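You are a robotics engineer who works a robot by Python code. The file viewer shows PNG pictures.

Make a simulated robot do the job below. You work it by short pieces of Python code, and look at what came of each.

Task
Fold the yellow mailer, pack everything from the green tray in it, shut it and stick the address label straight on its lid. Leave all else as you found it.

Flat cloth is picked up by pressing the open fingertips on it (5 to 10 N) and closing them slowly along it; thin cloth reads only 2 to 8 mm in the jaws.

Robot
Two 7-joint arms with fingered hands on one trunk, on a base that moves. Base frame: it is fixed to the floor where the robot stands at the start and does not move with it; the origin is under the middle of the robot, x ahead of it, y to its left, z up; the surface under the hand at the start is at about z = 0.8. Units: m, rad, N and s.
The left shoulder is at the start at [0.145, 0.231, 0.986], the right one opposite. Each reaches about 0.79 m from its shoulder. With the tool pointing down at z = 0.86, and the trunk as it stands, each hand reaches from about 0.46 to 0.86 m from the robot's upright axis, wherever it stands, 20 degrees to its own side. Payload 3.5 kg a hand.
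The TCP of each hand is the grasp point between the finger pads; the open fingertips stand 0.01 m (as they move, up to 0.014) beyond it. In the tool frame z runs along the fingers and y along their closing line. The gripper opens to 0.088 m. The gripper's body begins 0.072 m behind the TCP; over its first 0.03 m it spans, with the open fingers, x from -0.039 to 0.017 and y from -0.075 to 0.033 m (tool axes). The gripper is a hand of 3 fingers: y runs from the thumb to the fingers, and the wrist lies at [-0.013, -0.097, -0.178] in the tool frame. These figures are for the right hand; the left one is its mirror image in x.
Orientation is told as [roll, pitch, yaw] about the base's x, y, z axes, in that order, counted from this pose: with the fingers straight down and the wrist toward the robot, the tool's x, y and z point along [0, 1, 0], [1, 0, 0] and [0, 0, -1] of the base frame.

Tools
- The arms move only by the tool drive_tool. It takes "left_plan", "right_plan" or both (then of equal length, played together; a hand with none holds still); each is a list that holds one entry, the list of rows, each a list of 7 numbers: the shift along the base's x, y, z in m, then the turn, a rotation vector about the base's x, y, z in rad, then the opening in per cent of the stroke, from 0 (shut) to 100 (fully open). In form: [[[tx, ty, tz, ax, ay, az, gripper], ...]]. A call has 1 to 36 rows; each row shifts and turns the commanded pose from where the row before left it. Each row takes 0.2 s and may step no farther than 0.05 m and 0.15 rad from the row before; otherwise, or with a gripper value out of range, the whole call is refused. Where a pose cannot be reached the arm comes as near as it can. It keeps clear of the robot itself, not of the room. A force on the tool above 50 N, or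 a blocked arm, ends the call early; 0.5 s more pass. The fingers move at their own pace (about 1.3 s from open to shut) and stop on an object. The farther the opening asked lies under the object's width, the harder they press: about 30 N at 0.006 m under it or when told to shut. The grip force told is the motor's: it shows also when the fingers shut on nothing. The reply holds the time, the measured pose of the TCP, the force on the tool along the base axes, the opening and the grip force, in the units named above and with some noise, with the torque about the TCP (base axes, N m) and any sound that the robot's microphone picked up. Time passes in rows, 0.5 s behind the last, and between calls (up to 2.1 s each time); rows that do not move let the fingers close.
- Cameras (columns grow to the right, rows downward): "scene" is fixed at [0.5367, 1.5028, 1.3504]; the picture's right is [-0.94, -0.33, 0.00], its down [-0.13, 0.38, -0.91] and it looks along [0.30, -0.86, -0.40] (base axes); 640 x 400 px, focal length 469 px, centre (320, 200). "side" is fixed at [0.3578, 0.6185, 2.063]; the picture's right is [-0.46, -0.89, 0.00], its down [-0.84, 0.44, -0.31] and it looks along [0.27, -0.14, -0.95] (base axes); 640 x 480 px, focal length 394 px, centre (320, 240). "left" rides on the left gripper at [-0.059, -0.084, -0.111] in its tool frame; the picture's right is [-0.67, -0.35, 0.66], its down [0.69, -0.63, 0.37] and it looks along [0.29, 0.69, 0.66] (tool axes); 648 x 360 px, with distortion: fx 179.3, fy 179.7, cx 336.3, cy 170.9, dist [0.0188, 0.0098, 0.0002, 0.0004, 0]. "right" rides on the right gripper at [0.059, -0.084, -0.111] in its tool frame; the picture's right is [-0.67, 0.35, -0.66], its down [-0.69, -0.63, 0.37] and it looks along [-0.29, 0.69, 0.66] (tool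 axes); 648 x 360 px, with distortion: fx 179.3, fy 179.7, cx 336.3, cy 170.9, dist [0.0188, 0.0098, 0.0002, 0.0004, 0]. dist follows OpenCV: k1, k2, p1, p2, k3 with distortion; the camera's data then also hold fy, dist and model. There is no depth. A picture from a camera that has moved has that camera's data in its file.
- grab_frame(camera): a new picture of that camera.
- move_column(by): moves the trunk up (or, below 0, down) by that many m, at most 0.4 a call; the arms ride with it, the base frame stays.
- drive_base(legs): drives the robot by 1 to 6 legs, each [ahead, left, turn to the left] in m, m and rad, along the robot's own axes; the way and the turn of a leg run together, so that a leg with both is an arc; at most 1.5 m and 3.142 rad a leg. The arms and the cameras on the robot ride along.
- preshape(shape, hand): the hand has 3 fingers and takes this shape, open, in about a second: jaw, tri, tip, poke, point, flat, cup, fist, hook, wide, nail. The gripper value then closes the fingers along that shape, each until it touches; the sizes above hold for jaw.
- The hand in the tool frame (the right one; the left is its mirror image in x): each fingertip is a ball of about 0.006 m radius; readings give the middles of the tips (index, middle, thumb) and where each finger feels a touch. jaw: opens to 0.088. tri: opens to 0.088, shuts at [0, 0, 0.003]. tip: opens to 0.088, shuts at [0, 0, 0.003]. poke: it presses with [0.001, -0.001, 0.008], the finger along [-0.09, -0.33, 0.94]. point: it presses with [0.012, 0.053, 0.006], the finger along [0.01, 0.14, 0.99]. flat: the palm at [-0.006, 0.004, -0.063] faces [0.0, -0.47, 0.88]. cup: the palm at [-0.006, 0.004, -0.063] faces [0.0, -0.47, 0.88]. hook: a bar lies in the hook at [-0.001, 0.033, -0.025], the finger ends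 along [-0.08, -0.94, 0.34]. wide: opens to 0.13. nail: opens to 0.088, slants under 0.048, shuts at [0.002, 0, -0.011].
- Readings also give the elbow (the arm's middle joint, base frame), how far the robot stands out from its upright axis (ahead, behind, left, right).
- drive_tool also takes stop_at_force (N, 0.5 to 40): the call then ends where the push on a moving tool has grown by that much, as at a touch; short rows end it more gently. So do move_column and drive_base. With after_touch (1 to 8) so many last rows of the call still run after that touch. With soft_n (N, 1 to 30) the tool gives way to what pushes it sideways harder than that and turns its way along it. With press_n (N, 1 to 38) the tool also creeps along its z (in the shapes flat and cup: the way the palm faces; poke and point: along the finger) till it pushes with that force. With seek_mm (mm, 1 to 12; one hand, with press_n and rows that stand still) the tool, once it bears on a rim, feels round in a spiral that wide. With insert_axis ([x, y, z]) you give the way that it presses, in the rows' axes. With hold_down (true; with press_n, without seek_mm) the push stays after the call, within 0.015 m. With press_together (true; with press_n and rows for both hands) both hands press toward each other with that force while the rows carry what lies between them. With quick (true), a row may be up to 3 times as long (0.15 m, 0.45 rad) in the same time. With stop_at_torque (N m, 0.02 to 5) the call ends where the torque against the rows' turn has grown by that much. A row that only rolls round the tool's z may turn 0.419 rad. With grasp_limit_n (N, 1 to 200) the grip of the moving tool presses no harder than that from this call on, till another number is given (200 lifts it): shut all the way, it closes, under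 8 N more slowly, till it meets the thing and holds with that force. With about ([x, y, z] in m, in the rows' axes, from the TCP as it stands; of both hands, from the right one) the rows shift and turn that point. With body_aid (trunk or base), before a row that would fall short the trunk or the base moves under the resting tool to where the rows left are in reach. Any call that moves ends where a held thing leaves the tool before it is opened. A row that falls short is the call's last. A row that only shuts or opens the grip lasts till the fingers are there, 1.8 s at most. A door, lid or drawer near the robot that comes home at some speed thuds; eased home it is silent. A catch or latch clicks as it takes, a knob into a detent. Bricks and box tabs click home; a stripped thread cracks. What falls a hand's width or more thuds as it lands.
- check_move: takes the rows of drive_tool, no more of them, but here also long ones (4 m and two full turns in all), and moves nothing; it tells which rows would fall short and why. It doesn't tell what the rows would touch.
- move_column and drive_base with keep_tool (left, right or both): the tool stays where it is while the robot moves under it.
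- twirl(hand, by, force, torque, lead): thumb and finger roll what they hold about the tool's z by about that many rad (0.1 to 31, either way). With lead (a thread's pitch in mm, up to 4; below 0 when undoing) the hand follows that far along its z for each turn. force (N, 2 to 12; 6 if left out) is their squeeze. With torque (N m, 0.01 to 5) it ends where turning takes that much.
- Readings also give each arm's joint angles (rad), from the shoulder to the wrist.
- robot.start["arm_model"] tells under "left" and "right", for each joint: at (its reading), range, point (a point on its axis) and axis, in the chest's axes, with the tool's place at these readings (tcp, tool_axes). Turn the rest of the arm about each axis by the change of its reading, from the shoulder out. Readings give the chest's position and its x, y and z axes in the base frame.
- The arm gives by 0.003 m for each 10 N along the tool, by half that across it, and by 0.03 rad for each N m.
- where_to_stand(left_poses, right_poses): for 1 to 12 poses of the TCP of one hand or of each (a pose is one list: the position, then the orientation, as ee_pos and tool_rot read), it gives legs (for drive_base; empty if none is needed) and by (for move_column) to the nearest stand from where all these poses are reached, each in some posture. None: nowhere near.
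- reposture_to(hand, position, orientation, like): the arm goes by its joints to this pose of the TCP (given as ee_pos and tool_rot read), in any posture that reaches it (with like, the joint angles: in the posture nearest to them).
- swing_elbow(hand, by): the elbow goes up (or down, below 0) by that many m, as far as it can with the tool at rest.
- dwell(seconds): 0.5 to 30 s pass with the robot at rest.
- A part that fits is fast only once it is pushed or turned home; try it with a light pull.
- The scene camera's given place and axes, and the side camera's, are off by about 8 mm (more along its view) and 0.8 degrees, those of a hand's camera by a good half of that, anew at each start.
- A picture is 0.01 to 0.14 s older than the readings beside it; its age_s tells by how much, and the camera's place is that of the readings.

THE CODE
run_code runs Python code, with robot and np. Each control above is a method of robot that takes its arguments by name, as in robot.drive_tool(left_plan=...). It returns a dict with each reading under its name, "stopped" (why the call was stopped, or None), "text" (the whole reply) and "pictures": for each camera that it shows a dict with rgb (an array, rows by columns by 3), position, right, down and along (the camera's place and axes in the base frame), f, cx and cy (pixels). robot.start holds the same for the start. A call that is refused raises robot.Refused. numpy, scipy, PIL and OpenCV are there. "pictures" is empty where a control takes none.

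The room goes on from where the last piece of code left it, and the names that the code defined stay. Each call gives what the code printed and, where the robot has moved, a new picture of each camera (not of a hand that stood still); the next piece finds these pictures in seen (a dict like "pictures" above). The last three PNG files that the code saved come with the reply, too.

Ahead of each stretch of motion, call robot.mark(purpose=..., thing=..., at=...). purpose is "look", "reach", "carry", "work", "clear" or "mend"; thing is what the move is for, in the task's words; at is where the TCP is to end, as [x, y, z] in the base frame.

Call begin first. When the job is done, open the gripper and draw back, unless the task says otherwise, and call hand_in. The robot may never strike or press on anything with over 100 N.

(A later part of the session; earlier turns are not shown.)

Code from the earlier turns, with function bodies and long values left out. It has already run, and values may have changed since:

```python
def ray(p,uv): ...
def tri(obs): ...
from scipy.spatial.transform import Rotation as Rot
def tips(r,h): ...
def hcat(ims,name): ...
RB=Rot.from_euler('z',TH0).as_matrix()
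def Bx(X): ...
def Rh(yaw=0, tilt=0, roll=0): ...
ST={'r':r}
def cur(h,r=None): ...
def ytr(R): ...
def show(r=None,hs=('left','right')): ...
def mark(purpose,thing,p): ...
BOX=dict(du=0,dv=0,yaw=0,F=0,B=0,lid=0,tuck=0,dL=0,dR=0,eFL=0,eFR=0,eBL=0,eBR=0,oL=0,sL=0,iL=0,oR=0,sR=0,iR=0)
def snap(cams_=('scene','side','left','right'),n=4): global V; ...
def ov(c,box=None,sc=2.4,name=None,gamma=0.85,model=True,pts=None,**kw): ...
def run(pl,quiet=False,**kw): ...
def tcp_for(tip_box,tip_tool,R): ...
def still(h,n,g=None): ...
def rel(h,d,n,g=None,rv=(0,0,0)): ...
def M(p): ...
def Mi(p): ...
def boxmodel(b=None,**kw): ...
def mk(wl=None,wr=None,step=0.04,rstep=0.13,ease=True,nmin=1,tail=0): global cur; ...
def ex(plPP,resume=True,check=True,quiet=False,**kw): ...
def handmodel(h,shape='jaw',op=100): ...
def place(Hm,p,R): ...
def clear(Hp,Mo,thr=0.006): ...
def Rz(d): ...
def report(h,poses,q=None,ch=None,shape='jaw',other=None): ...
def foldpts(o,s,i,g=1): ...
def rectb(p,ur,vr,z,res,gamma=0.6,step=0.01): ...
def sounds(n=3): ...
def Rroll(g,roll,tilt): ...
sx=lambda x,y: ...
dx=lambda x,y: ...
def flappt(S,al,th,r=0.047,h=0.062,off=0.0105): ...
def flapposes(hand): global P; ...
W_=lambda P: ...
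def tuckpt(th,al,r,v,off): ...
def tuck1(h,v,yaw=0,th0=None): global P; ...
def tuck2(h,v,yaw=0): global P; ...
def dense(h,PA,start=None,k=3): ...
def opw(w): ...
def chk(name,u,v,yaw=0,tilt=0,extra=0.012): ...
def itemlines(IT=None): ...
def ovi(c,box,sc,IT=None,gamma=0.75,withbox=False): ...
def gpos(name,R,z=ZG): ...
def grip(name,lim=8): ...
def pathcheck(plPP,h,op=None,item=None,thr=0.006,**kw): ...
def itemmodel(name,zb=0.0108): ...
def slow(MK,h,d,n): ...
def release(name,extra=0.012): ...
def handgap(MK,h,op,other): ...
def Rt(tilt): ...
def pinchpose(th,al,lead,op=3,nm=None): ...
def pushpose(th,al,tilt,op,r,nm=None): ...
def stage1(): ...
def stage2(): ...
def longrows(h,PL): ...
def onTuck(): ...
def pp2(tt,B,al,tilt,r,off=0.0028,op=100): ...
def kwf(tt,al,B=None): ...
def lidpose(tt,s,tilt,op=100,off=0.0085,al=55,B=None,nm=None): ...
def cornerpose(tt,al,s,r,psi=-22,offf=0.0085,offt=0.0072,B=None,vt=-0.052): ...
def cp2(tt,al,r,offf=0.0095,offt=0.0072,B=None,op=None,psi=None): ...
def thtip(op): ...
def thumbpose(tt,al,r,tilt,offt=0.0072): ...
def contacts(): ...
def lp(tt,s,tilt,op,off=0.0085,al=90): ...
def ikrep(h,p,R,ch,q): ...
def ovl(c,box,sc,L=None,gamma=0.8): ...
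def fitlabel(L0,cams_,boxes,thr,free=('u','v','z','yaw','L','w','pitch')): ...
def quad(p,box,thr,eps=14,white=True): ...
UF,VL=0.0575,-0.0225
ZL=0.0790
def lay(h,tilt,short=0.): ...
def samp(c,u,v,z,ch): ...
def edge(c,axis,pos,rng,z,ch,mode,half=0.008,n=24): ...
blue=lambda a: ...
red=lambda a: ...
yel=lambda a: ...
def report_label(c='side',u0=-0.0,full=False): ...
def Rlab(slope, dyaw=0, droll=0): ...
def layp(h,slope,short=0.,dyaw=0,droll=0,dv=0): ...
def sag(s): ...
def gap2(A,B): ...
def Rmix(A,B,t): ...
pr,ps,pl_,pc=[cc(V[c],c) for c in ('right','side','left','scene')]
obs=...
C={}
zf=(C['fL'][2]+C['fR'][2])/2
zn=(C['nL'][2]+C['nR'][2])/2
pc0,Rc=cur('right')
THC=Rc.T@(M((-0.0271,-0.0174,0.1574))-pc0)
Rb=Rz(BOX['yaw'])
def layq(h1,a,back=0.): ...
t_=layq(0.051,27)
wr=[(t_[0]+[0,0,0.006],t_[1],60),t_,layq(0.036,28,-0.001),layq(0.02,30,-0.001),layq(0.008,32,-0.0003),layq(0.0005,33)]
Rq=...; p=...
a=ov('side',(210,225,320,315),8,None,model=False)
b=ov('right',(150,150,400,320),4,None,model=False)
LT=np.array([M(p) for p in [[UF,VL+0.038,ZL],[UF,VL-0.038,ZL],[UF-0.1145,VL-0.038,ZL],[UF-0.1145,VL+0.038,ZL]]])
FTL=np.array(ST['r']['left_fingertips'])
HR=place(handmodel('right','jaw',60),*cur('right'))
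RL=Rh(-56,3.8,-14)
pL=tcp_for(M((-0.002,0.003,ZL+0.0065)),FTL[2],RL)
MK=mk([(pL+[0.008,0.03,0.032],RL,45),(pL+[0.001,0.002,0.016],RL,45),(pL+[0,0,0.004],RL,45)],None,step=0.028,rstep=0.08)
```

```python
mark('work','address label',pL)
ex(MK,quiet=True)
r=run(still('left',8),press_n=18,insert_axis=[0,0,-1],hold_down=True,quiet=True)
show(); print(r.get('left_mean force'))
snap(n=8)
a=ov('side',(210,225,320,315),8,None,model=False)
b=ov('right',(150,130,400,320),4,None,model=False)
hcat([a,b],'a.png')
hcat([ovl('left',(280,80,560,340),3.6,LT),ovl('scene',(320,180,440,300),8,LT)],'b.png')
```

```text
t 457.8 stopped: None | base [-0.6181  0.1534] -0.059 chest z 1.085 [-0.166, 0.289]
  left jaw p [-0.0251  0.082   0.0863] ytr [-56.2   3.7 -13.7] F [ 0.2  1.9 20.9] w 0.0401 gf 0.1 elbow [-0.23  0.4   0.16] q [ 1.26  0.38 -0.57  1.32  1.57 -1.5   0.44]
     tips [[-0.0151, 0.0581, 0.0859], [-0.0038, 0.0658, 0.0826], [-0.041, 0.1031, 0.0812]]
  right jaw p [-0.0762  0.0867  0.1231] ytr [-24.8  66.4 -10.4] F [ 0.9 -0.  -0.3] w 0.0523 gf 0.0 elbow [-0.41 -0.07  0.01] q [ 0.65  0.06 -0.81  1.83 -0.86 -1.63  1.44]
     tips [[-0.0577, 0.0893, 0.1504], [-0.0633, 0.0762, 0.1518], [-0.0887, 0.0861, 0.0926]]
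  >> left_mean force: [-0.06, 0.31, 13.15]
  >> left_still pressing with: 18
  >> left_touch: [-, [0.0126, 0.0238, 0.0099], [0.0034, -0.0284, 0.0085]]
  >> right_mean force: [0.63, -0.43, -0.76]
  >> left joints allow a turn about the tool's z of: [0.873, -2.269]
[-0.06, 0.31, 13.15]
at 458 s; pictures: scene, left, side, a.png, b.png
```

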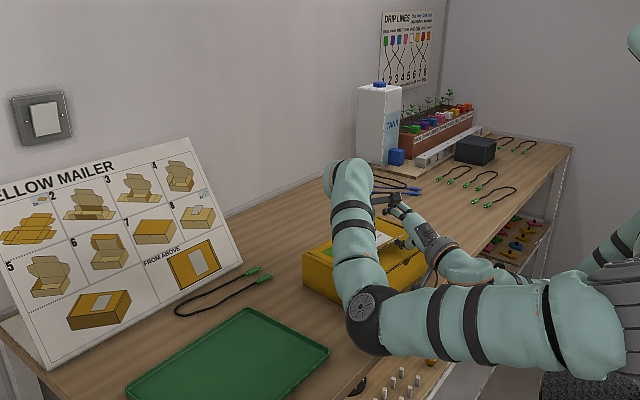

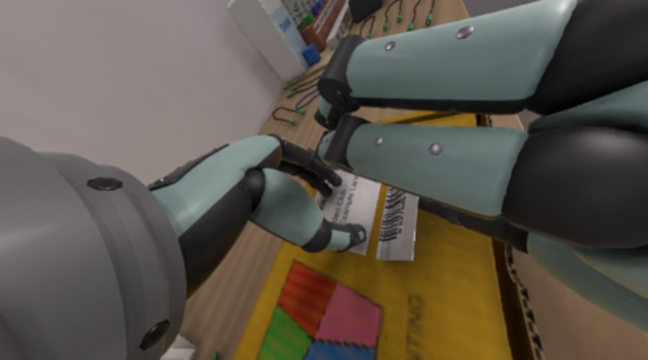

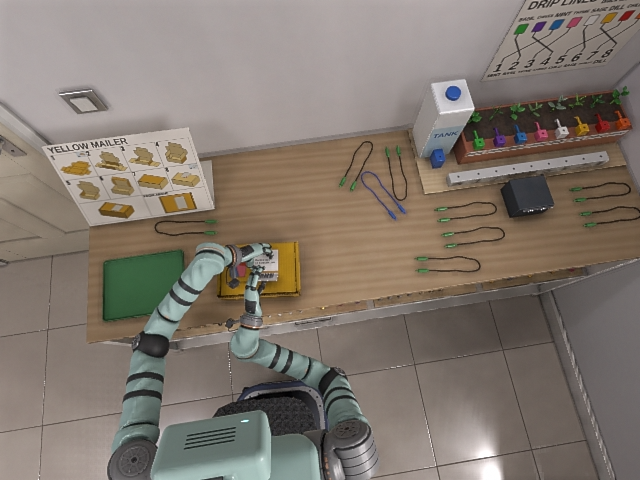

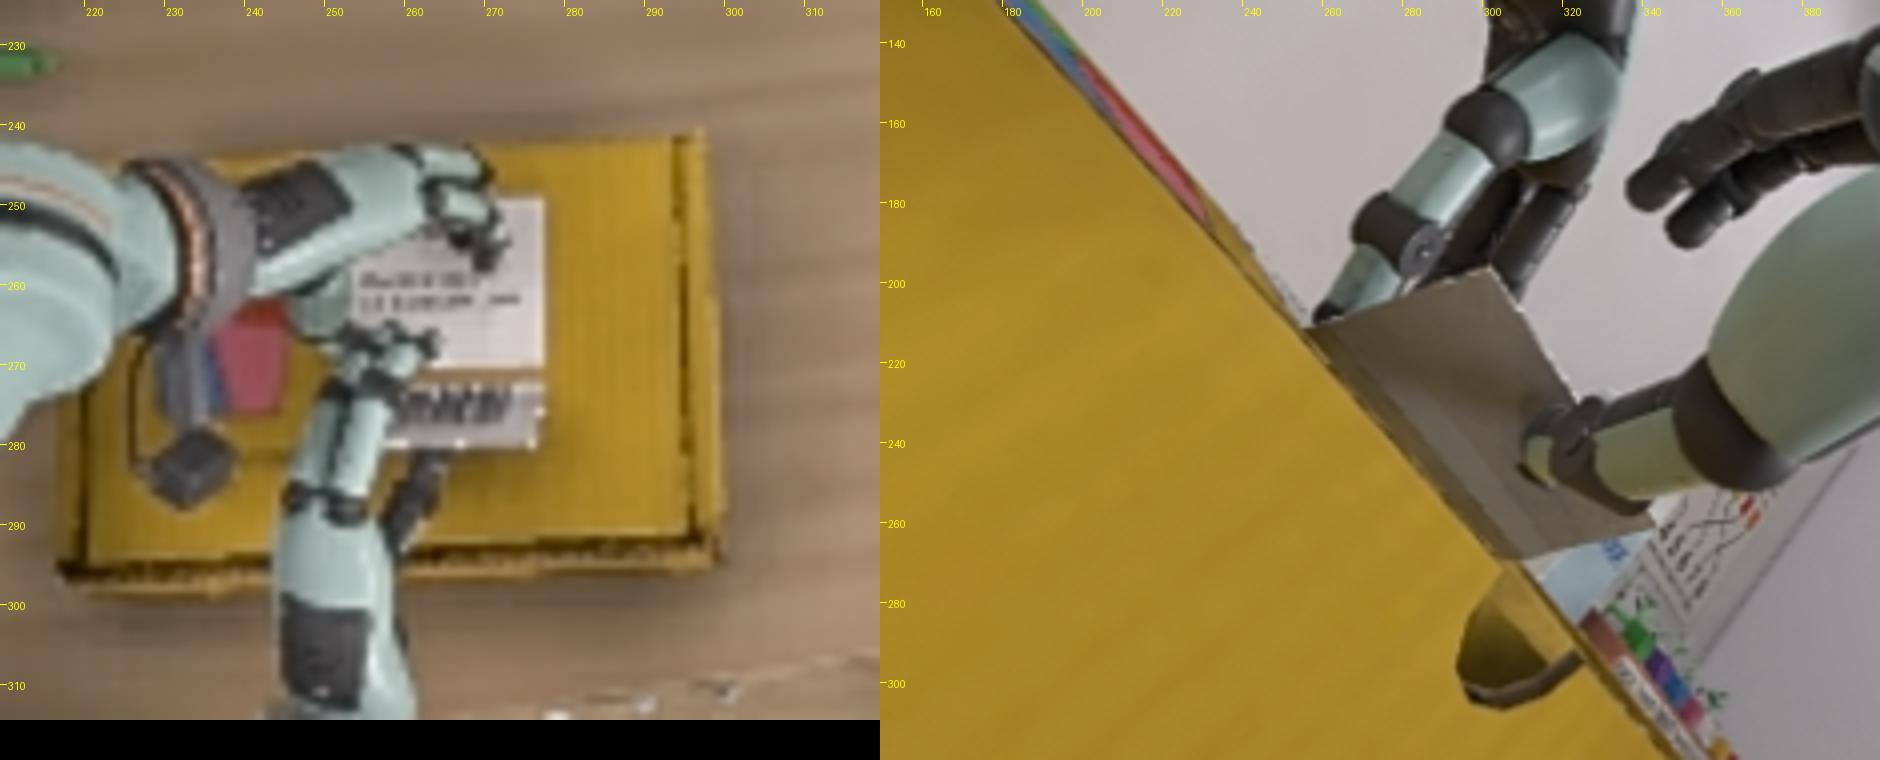

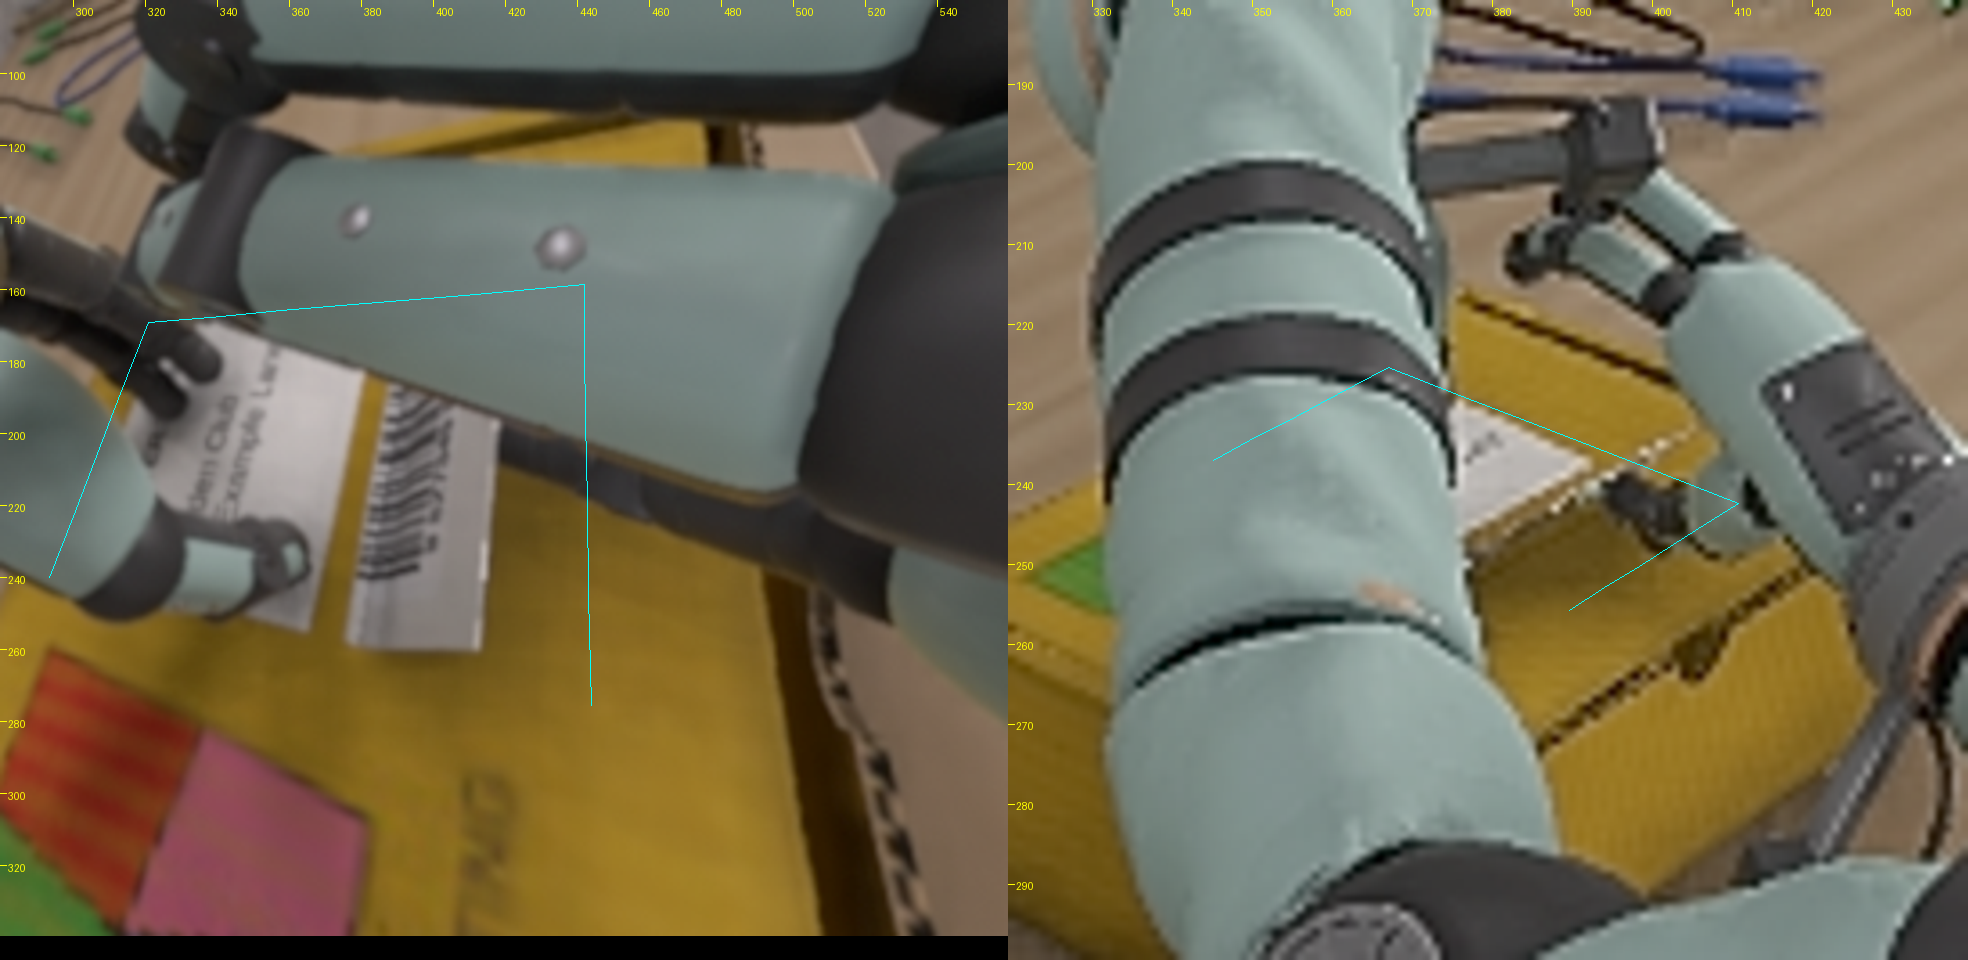

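```python
HL=place(handmodel('left','jaw',45),*cur('left')); p,R=cur('right')
d=Rb@np.array([-0.036,-0.004,0.002])
print([gap2(place(handmodel('right','jaw',60),p+d*t,R),HL) for t in (0,.33,.66,1)],clear(place(handmodel('right','jaw',60),p+d,R),boxmodel(),0.008))
mark('clear','address label',p+d)
r=run(rel('right',d,8),stop_at_force=4,quiet=True); show()
snap(n=8)
a=ov('side',(210,225,320,315),8,None,model=False)
b=ov('right',(150,130,400,320),4,None,model=False)
hcat([a,b],'a.png')
hcat([ovl('left',(280,80,560,340),3.6,LT),ovl('scene',(320,180,440,300),8,LT)],'b.png')
```

```text
[16, 17, 18, 21] {}
t 460.6 stopped: None | base [-0.6181  0.1534] -0.059 chest z 1.0852 [-0.166, 0.289]
  left jaw p [-0.0249  0.0822  0.0863] ytr [-56.    3.8 -13.7] F [-2.2  2.1 16.8] w 0.0397 gf 0.1 elbow [-0.23  0.4   0.16] q [ 1.25  0.38 -0.57  1.33  1.57 -1.5   0.45]
     tips [[-0.0148, 0.0584, 0.086], [-0.0037, 0.0651, 0.0828], [-0.0409, 0.1037, 0.0827]]
  right jaw p [-0.1115  0.0851  0.1249] ytr [-24.6  66.4 -10.4] F [-0.3 -0.2 -0.3] w 0.0523 gf 0.1 elbow [-0.43 -0.08  0.  ] q [ 0.58  0.07 -0.87  1.94 -0.88 -1.69  1.42]
     tips [[-0.093, 0.0878, 0.1522], [-0.0985, 0.0746, 0.1536], [-0.124, 0.0844, 0.0944]]
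  >> left_still pressing with: 18
  >> left_touch: [-, [0.0121, 0.0243, 0.0096], [0.0046, -0.0281, 0.0087]]
  >> right joints allow a turn about the tool's z of: [0.349, -4.538]
at 461 s; pictures: scene, right, side, a.png, b.png
```

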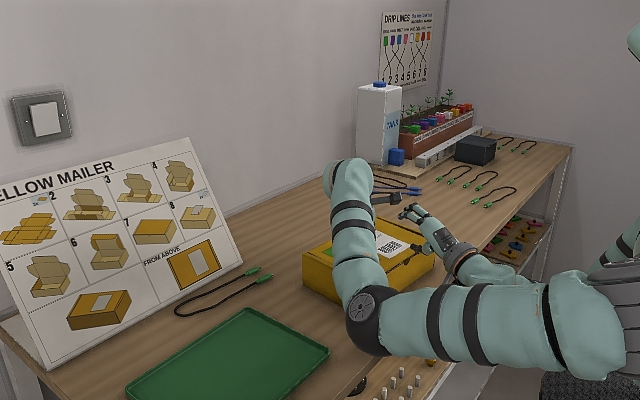

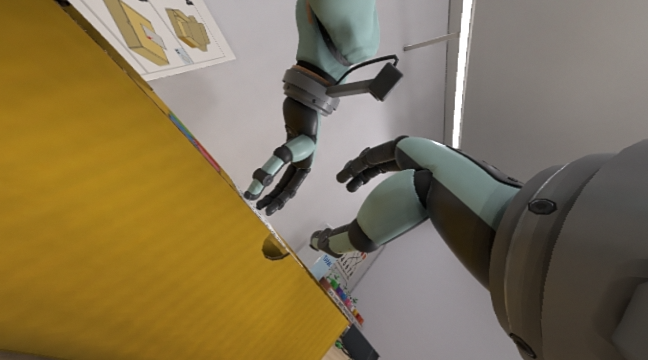

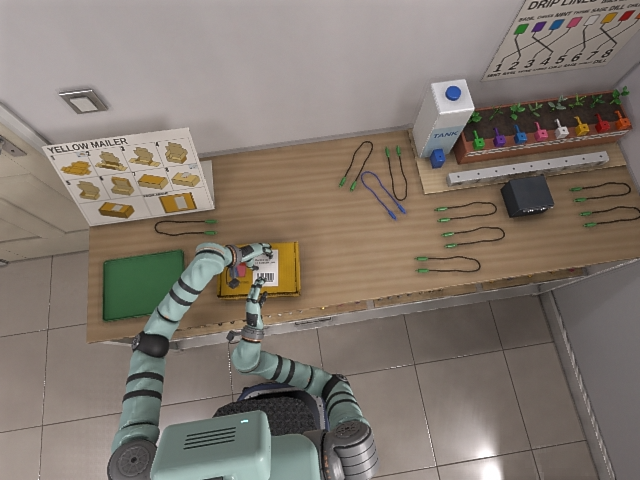

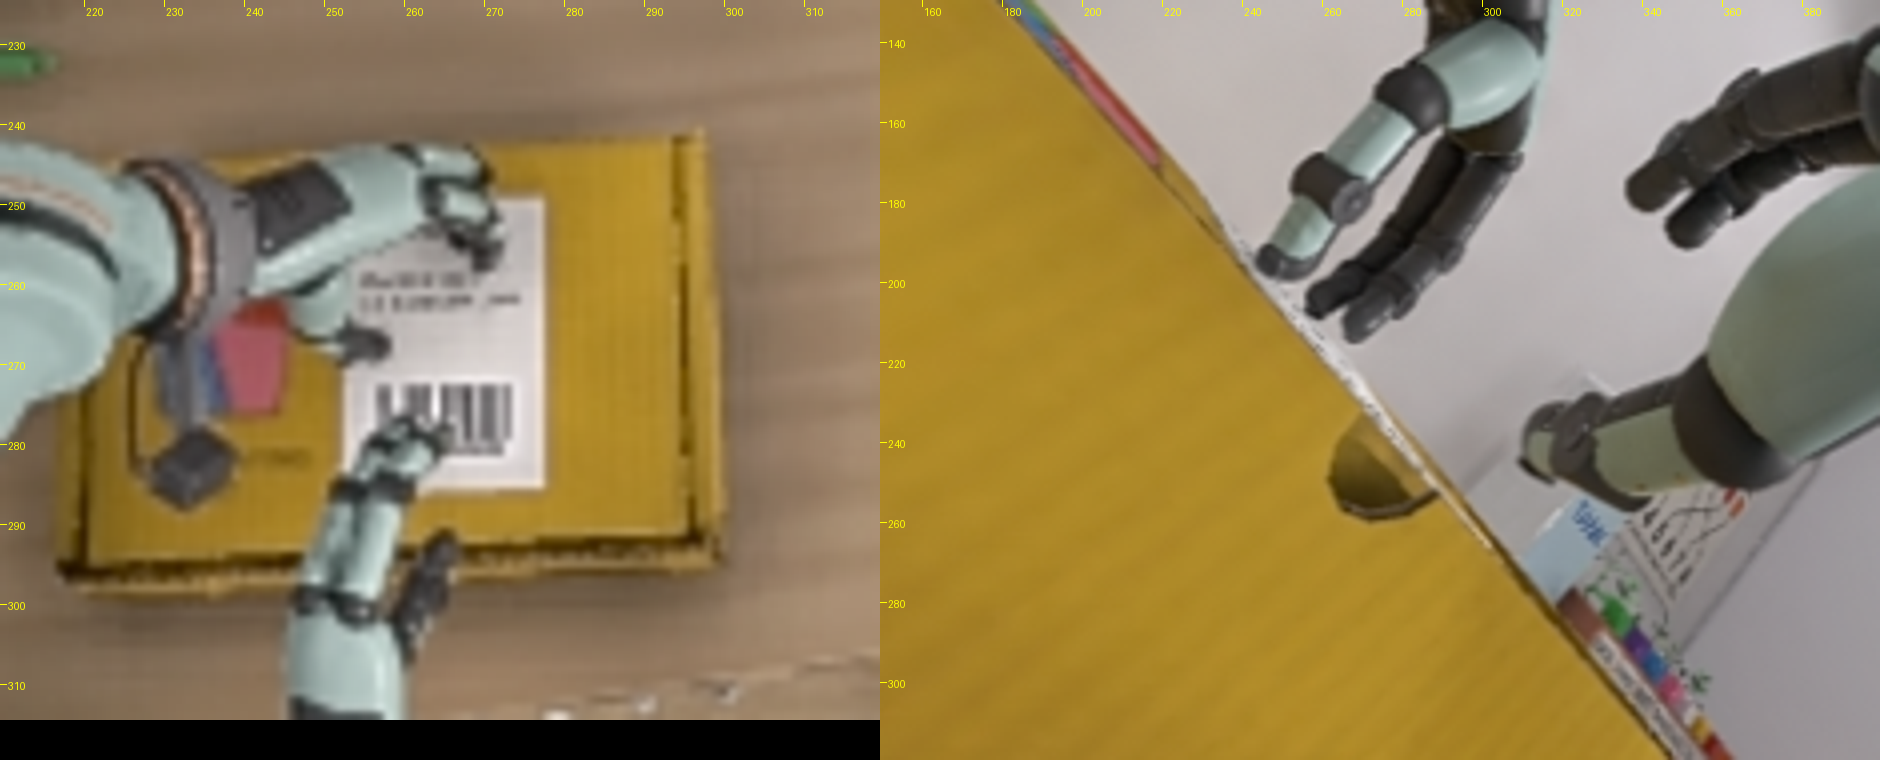

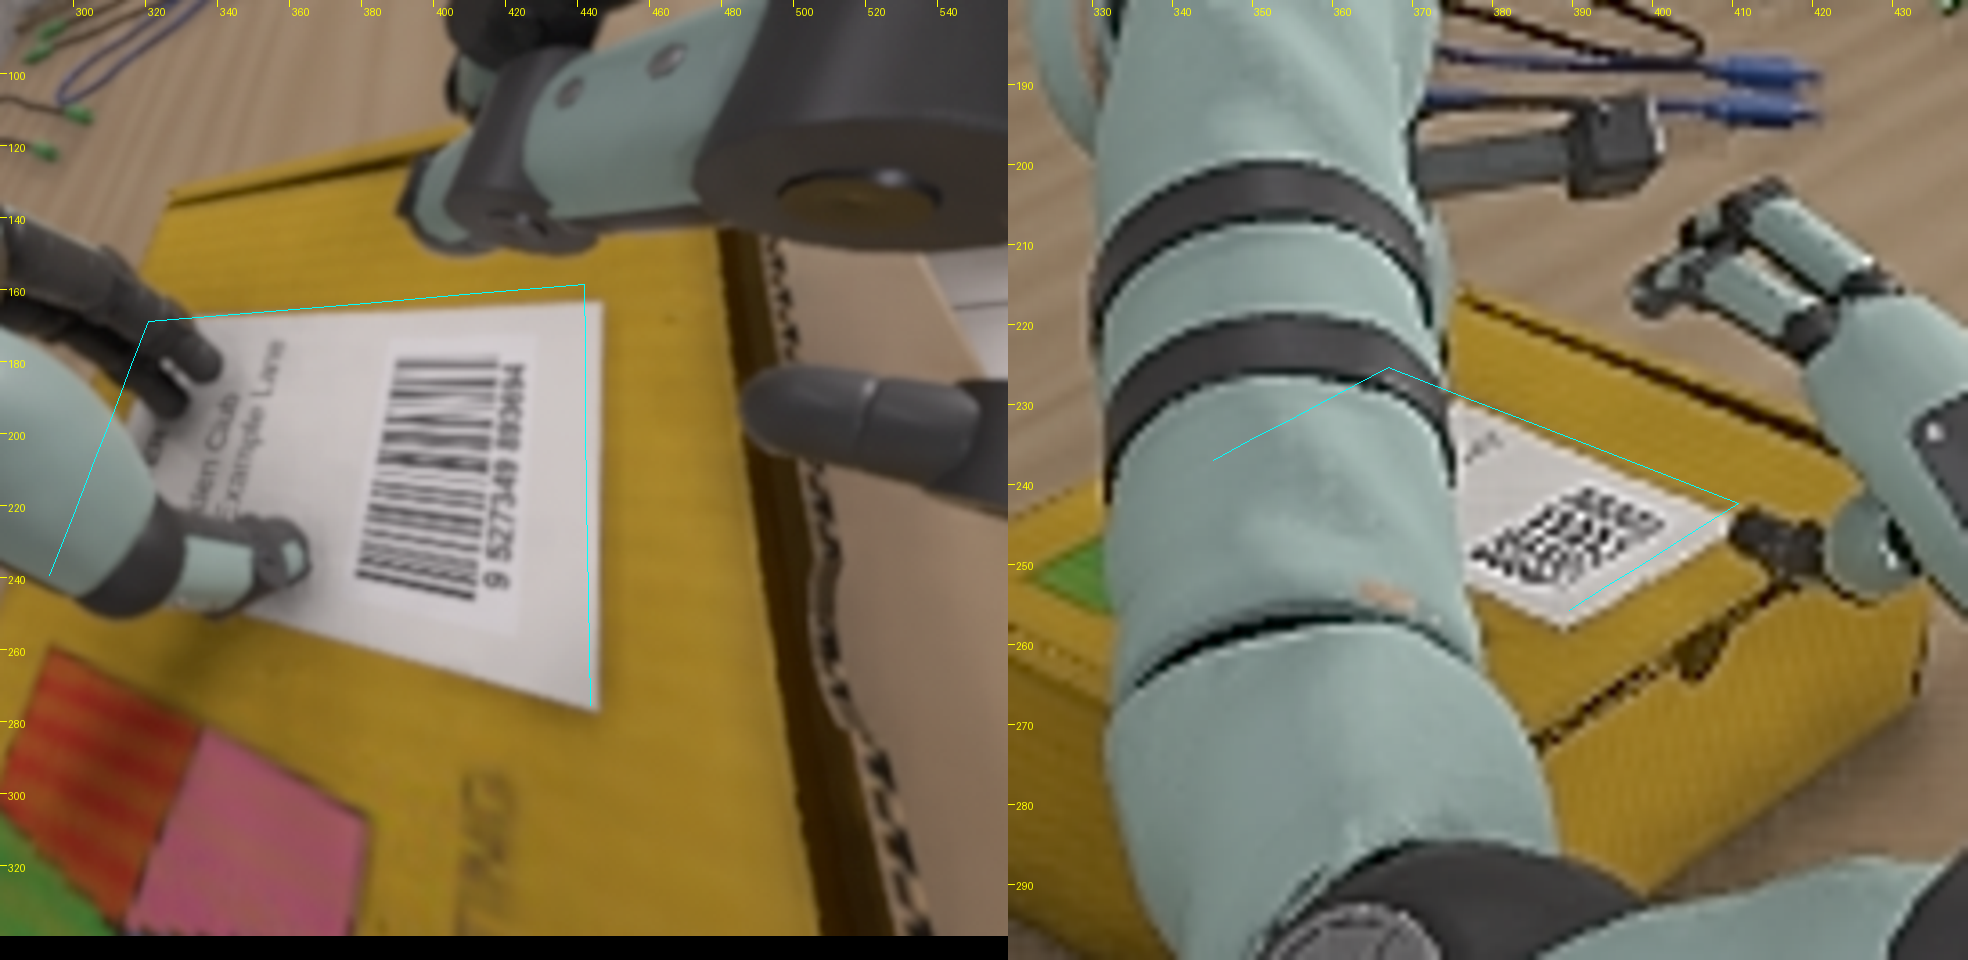

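```python
report_label('side',-0.05,True)
FT35=np.array([[-0.005,0.0215,0.003],[0.009,0.0218,0.0035],[-0.0005,-0.0217,0.0027]])
RP=Rh(BOX['yaw']-90,0.6,1.0)
def dab(u,dz=0.): return M((u,VL,ZL+0.0095+dz))-RP@np.array([0.001,0,0])
for u in(-0.039,0.0,0.039): print([Mi(dab(u)+RP@t).round(4).tolist() for t in FT35])
report('left',[(str(u),dab(u),RP,35,{}) for u in(-0.039,0,0.039)])
pl0,RL0=cur('left'); p0,Rr=cur('right'); RE=Rh(-3,62); pE=np.array([-0.175,-0.13,0.19])
wl=[(pl0+[0,0,0.012],RL0,45),(pl0+[-0.012,-0.001,0.018],Rmix(RL0,RP,0.35),40),(dab(-0.037,0.012),RP,35),(dab(-0.039,0.001),RP,35)]
wr=[(p0+[-0.018,-0.008,0.004],Rr,65),(p0+[-0.048,-0.07,0.025],Rmix(Rr,RE,0.35),80),(pE+[0,0.03,-0.006],RE,100),(pE,RE,100)]
MK=mk(wl,wr,step=0.035,rstep=0.12)
for (p,Rq,g),(p2,R2,g2) in zip(MK[1]['right'],MK[1]['left']):
    print(p.round(3),ytr(Rq).round(0),'| L',Mi(p2).round(3),ytr(R2).round(0),'gap',gap2(place(handmodel('left','jaw',g2),p2,R2),place(handmodel('right','jaw',g),p,Rq)),clear(place(handmodel('right','jaw',g),p,Rq),boxmodel(),0.012))
print(robot.check_move(**{h+'_plan':[v] for h,v in MK[0].items()})['text'][:200])
```

```text
side lid gap left (-1.1, 0.1116) right (-0.43, -0.1156) back (0.33, 0.0779) front (-0.36, -0.0783)
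side label left (3.64, 0.0173) right (-1.51, -0.0619) far (1.76, 0.0563) ('near', (-3.57, -0.0576))
[[-0.045, -0.044, 0.0856], [-0.0309, -0.0443, 0.0854], [-0.0404, -0.0008, 0.0855]]
[[-0.006, -0.044, 0.0856], [0.0081, -0.0443, 0.0854], [-0.0014, -0.0008, 0.0855]]
[[0.033, -0.044, 0.0856], [0.0471, -0.0443, 0.0854], [0.0376, -0.0008, 0.0855]]
-0.039 p [-0.082  0.082  0.088] e 0.0 [ 1.29  0.37 -0.62  1.39  1.87 -1.74 -0.08] elb [-0.23  0.39  0.16] m 0.78 {'index-lid': 4, 'middle-lid': 3} 
0 p [-0.043  0.078  0.088] e 0.0 [ 1.36  0.32 -0.59  1.15  1.87 -1.74 -0.22] elb [-0.22  0.37  0.18] m 0.72 {'index-lid': 3, 'middle-lid': 2, 'thumb-lid': 4} 
0.039 p [-0.004  0.075  0.088] e 0.0 [ 1.48  0.24 -0.55  0.84  1.86 -1.72 -0.41] elb [-0.21  0.34  0.21] m 0.64 {'index-lid': 3, 'middle-lid': 2, 'thumb-lid': 4} 
[-0.128  0.078  0.128] [-25.  66. -10.] | L [ 0.017 -0.017  0.098] [-56.   4. -14.] gap 37 {}
[-0.145  0.055  0.137] [-21.  66.  -9.] | L [ 0.014 -0.017  0.102] [-62.   4. -12.] gap 65 {}
[-0.157  0.025  0.147] [-18.  65.  -8.] | L [ 0.007 -0.019  0.104] [-68.   4.  -9.] gap 97 {}
[-0.163 -0.002  0.155] [-15.  64.  -6.] | L [-0.001 -0.019  0.104] [-74.   4.  -7.] gap 104 {}
[-0.168 -0.028  0.164] [-11.  63.  -4.] | L [-0.012 -0.02   0.104] [-80.   3.  -5.] gap 111 {}
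[-0.172 -0.054  0.172] [-8. 63. -3.] | L [-0.025 -0.021  0.103] [-86.   2.  -2.] gap 123 {}
[-0.175 -0.082  0.18 ] [-5. 62. -1.] | L [-0.035 -0.022  0.102] [-92.   1.  -0.] gap 143 {}
[-0.175 -0.112  0.187] [-3. 62. -0.] | L [-0.039 -0.023  0.097] [-95.   1.   1.] gap 169 {}
[-0.175 -0.13   0.19 ] [-3. 62. -0.] | L [-0.04  -0.023  0.089] [-95.   1.   1.] gap 184 {}
right hand would fall short: row 5, 6, 7, 8, 9 (row 5: joint 4 at its end (1 is at the shoulder); short by 0.006 m and 0.017 rad; the last pose is in reach with the trunk moved by 0.05 m; with body_ai
at 461 s; pictures: scene, side
```

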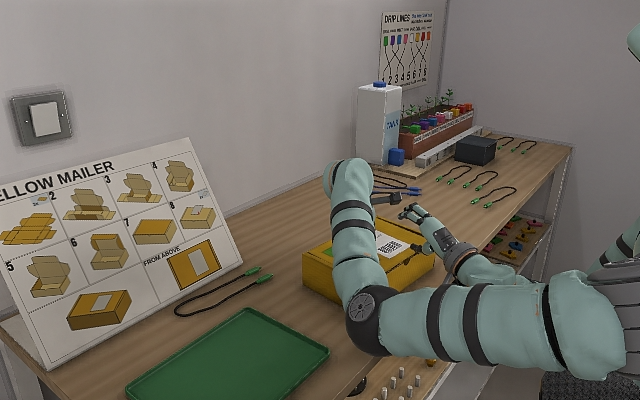

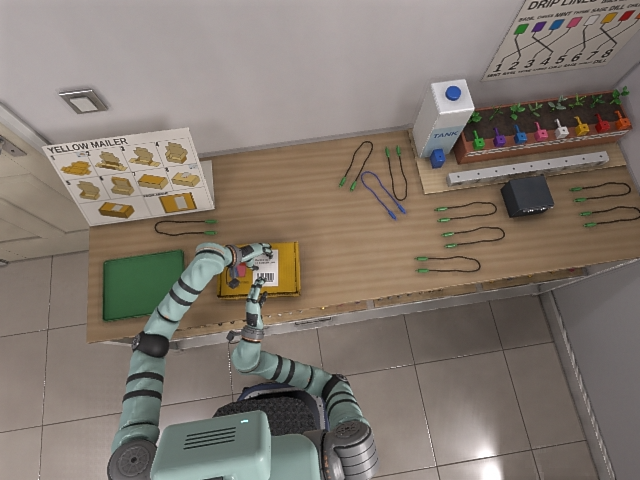

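```python
BOX.update(du=-0.0425,dv=0.1003,yaw=-5.5)
RE=Rh(-3,52); pE=np.array([-0.125,-0.15,0.185])
wl=[(pl0+[0,0,0.012],RL0,45),(pl0+[-0.012,-0.001,0.018],Rmix(RL0,RP,0.35),40),(dab(-0.037,0.012),RP,35),(dab(-0.039,0.002),RP,35)]
wr=[(p0+[-0.012,-0.012,0.005],Rr,65),(p0+[-0.02,-0.075,0.027],Rmix(Rr,RE,0.35),80),(pE+[0,0.03,-0.006],RE,100),(pE,RE,100)]
MK=mk(wl,wr,step=0.035,rstep=0.12)
gs=[gap2(place(handmodel('left','jaw',g2),p2,R2),place(handmodel('right','jaw',g),p,Rq)) for (p,Rq,g),(p2,R2,g2) in zip(MK[1]['right'],MK[1]['left'])]
cs=[clear(place(handmodel('right','jaw',g),p,Rq),boxmodel(),0.008) for (p,Rq,g) in MK[1]['right']]
print(gs,cs)
assert min(gs)>20 and not any(cs)
mark('work','address label',dab(-0.039))
ex(MK,quiet=True)
r=run(still('left',8),press_n=16,insert_axis=[0,0,-1],quiet=True)
show(); print([Mi(t).round(4).tolist() for t in Bx(tips(ST['r'],'left'))])
snap(n=8)
a=ov('side',(210,225,320,315),8,None,model=False)
hcat([a,ov('scene',(280,170,450,320),5,None,model=False)],'a.png')
ov('left',(240,40,648,360),3.5,'b.png',model=False)
```

```text
[37, 62, 75, 80, 91, 112, 138, 166, 184] [{}, {}, {}, {}, {}, {}, {}, {}, {}]
CHECK: right hand would fall short: row 7, 8 (row 7: joint 4 at its end (1 is at the shoulder); short by 0.026 m and 0.052 rad; another posture of the arm reaches the last pose; with body_aid the robot looks for a place from which the rows are in reach)
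left fingertips at the last pose, as now bent (base frame): [[0.646, 0.631, 0.887], [0.659, 0.625, 0.888], [0.672, 0.677, 0.888]]
right fingertips at the last pose, as now bent (base frame): [[0.572, 0.442, 1.008], [0.567, 0.429, 1.008], [0.532, 0.452, 0.958]]
Traceback (most recent call last):
  File "code212", line 11, in <module>
    ex(MK,quiet=True)
    ~~^^^^^^^^^^^^^^^
  File "code36", line 24, in ex
    if 'every row is in reach' not in o['text']: print('CHECK:',o['text']); raise RuntimeError('not in reach')
                                                                            ^^^^^^^^^^^^^^^^^^^^^^^^^^^^^^^^^^
RuntimeError: not in reach
at 461 s; pictures: scene, side
```

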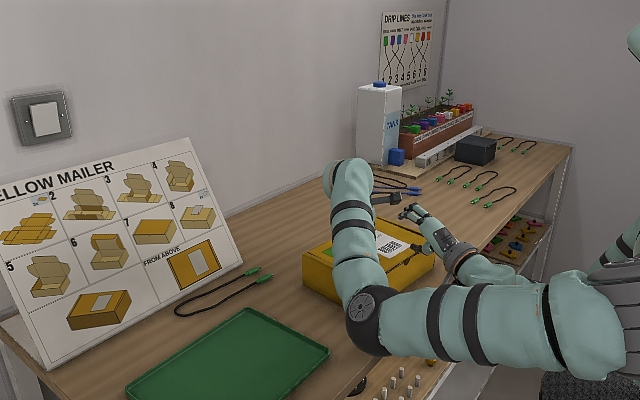

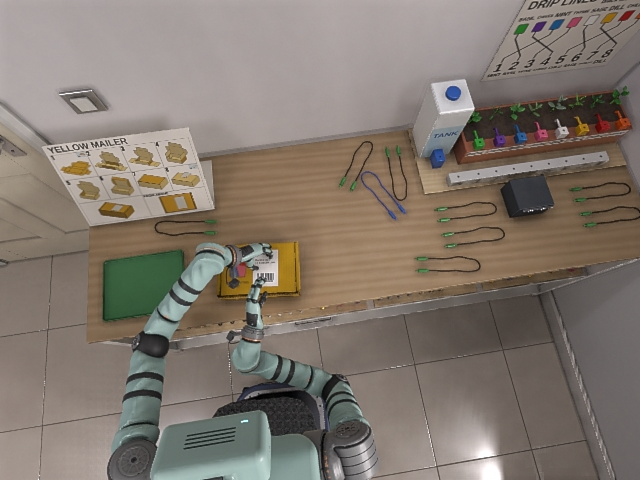

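```python
best=None
for pE,RE in [(np.array([-0.105,-0.14,0.17]),Rh(-3,60)),(np.array([-0.09,-0.14,0.17]),Rh(-3,60)),(np.array([-0.075,-0.15,0.17]),Rh(-3,60))]:
    wr=[(p0+[-0.012,-0.012,0.005],Rr,65),(p0+[-0.012,-0.075,0.025],Rmix(Rr,RE,0.35),80),(pE+[-0.003,0.03,-0.004],RE,100),(pE,RE,100)]
    MK=mk(wl,wr,step=0.035,rstep=0.12)
    gs=[gap2(place(handmodel('left','jaw',g2),p2,R2),place(handmodel('right','jaw',g),p,Rq)) for (p,Rq,g),(p2,R2,g2) in zip(MK[1]['right'],MK[1]['left'])]
    cs=[clear(place(handmodel('right','jaw',g),p,Rq),boxmodel(),0.012) for (p,Rq,g) in MK[1]['right']]
    t=robot.check_move(**{h+'_plan':[v] for h,v in MK[0].items()})['text'].split('\n')[0]
    print(pE,gs,cs,t[:120])
    if 'every row' in t and best is None: best=MK
MK=best
```

```text
[-0.105 -0.14   0.17 ] [37, 61, 70, 74, 83, 102, 124, 150, 162] [{}, {}, {}, {}, {}, {}, {}, {}, {}] every row is in reach
[-0.09 -0.14  0.17] [37, 61, 70, 74, 81, 101, 120, 140, 150] [{}, {}, {}, {}, {}, {}, {}, {}, {}] every row is in reach
[-0.075 -0.15   0.17 ] [37, 61, 69, 74, 82, 104, 123, 135, 146] [{}, {}, {}, {}, {}, {}, {}, {}, {}] every row is in reach
at 461 s; pictures: scene, side
```

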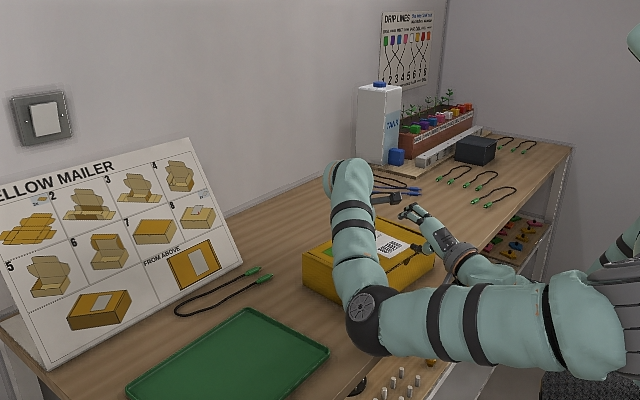

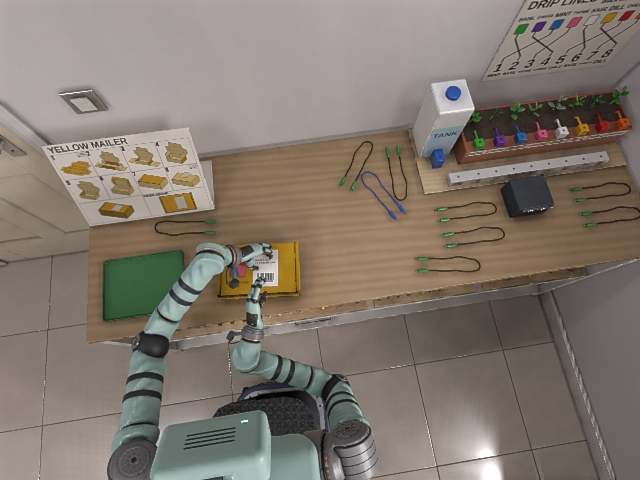

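```python
mark('work','address label',dab(-0.039))
ex(MK,quiet=True)
r=run(still('left',8),press_n=16,insert_axis=[0,0,-1],quiet=True)
show(); print([Mi(t).round(4).tolist() for t in Bx(tips(ST['r'],'left'))])
snap(n=8)
a=ov('side',(210,225,320,315),8,None,model=False)
hcat([a,ov('scene',(280,170,450,320),5,None,model=False)],'a.png')
ov('left',(240,40,648,360),3.5,'b.png',model=False)
```

```text
t 465.6 stopped: None | base [-0.618   0.1533] -0.059 chest z 1.0846 [-0.166, 0.289]
  left jaw p [-0.0841  0.0807  0.0827] ytr [-95.2   0.3   1. ] F [ 0.3  0.6 15.3] w 0.0305 gf 0.1 elbow [-0.23  0.39  0.16] q [ 1.27  0.37 -0.62  1.42  1.84 -1.74 -0.06]
     tips [[-0.0914, 0.0605, 0.0792], [-0.0763, 0.0591, 0.0795], [-0.0825, 0.1023, 0.0794]]
  right jaw p [-0.1046 -0.1409  0.1715] ytr [-3.1 60.   0.2] F [ 1.3 -1.   0.2] w 0.0817 gf 0.1 elbow [-0.51 -0.32  0.08] q [ 0.26  0.91 -0.2   2.41 -0.15 -1.02  1.45]
     tips [[-0.0783, -0.1374, 0.2091], [-0.078, -0.1523, 0.2119], [-0.1277, -0.1399, 0.1281]]
  >> left_mean force: [0.96, -0.44, 12.54]
  >> left_touch: [[-0.008, 0.0223, 0.0105], [0.0091, 0.0197, 0.0099], [-0.0031, -0.0245, 0.0094]]
  >> right_mean force: [-0.01, 0.19, -0.08]
  >> left joints allow a turn about the tool's z of: [1.222, -2.094]
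[[-0.0449, -0.0443, 0.0792], [-0.0297, -0.0443, 0.0795], [-0.0401, -0.0018, 0.0794]]
at 476 s; pictures: scene, right, left, side, a.png, b.png
```

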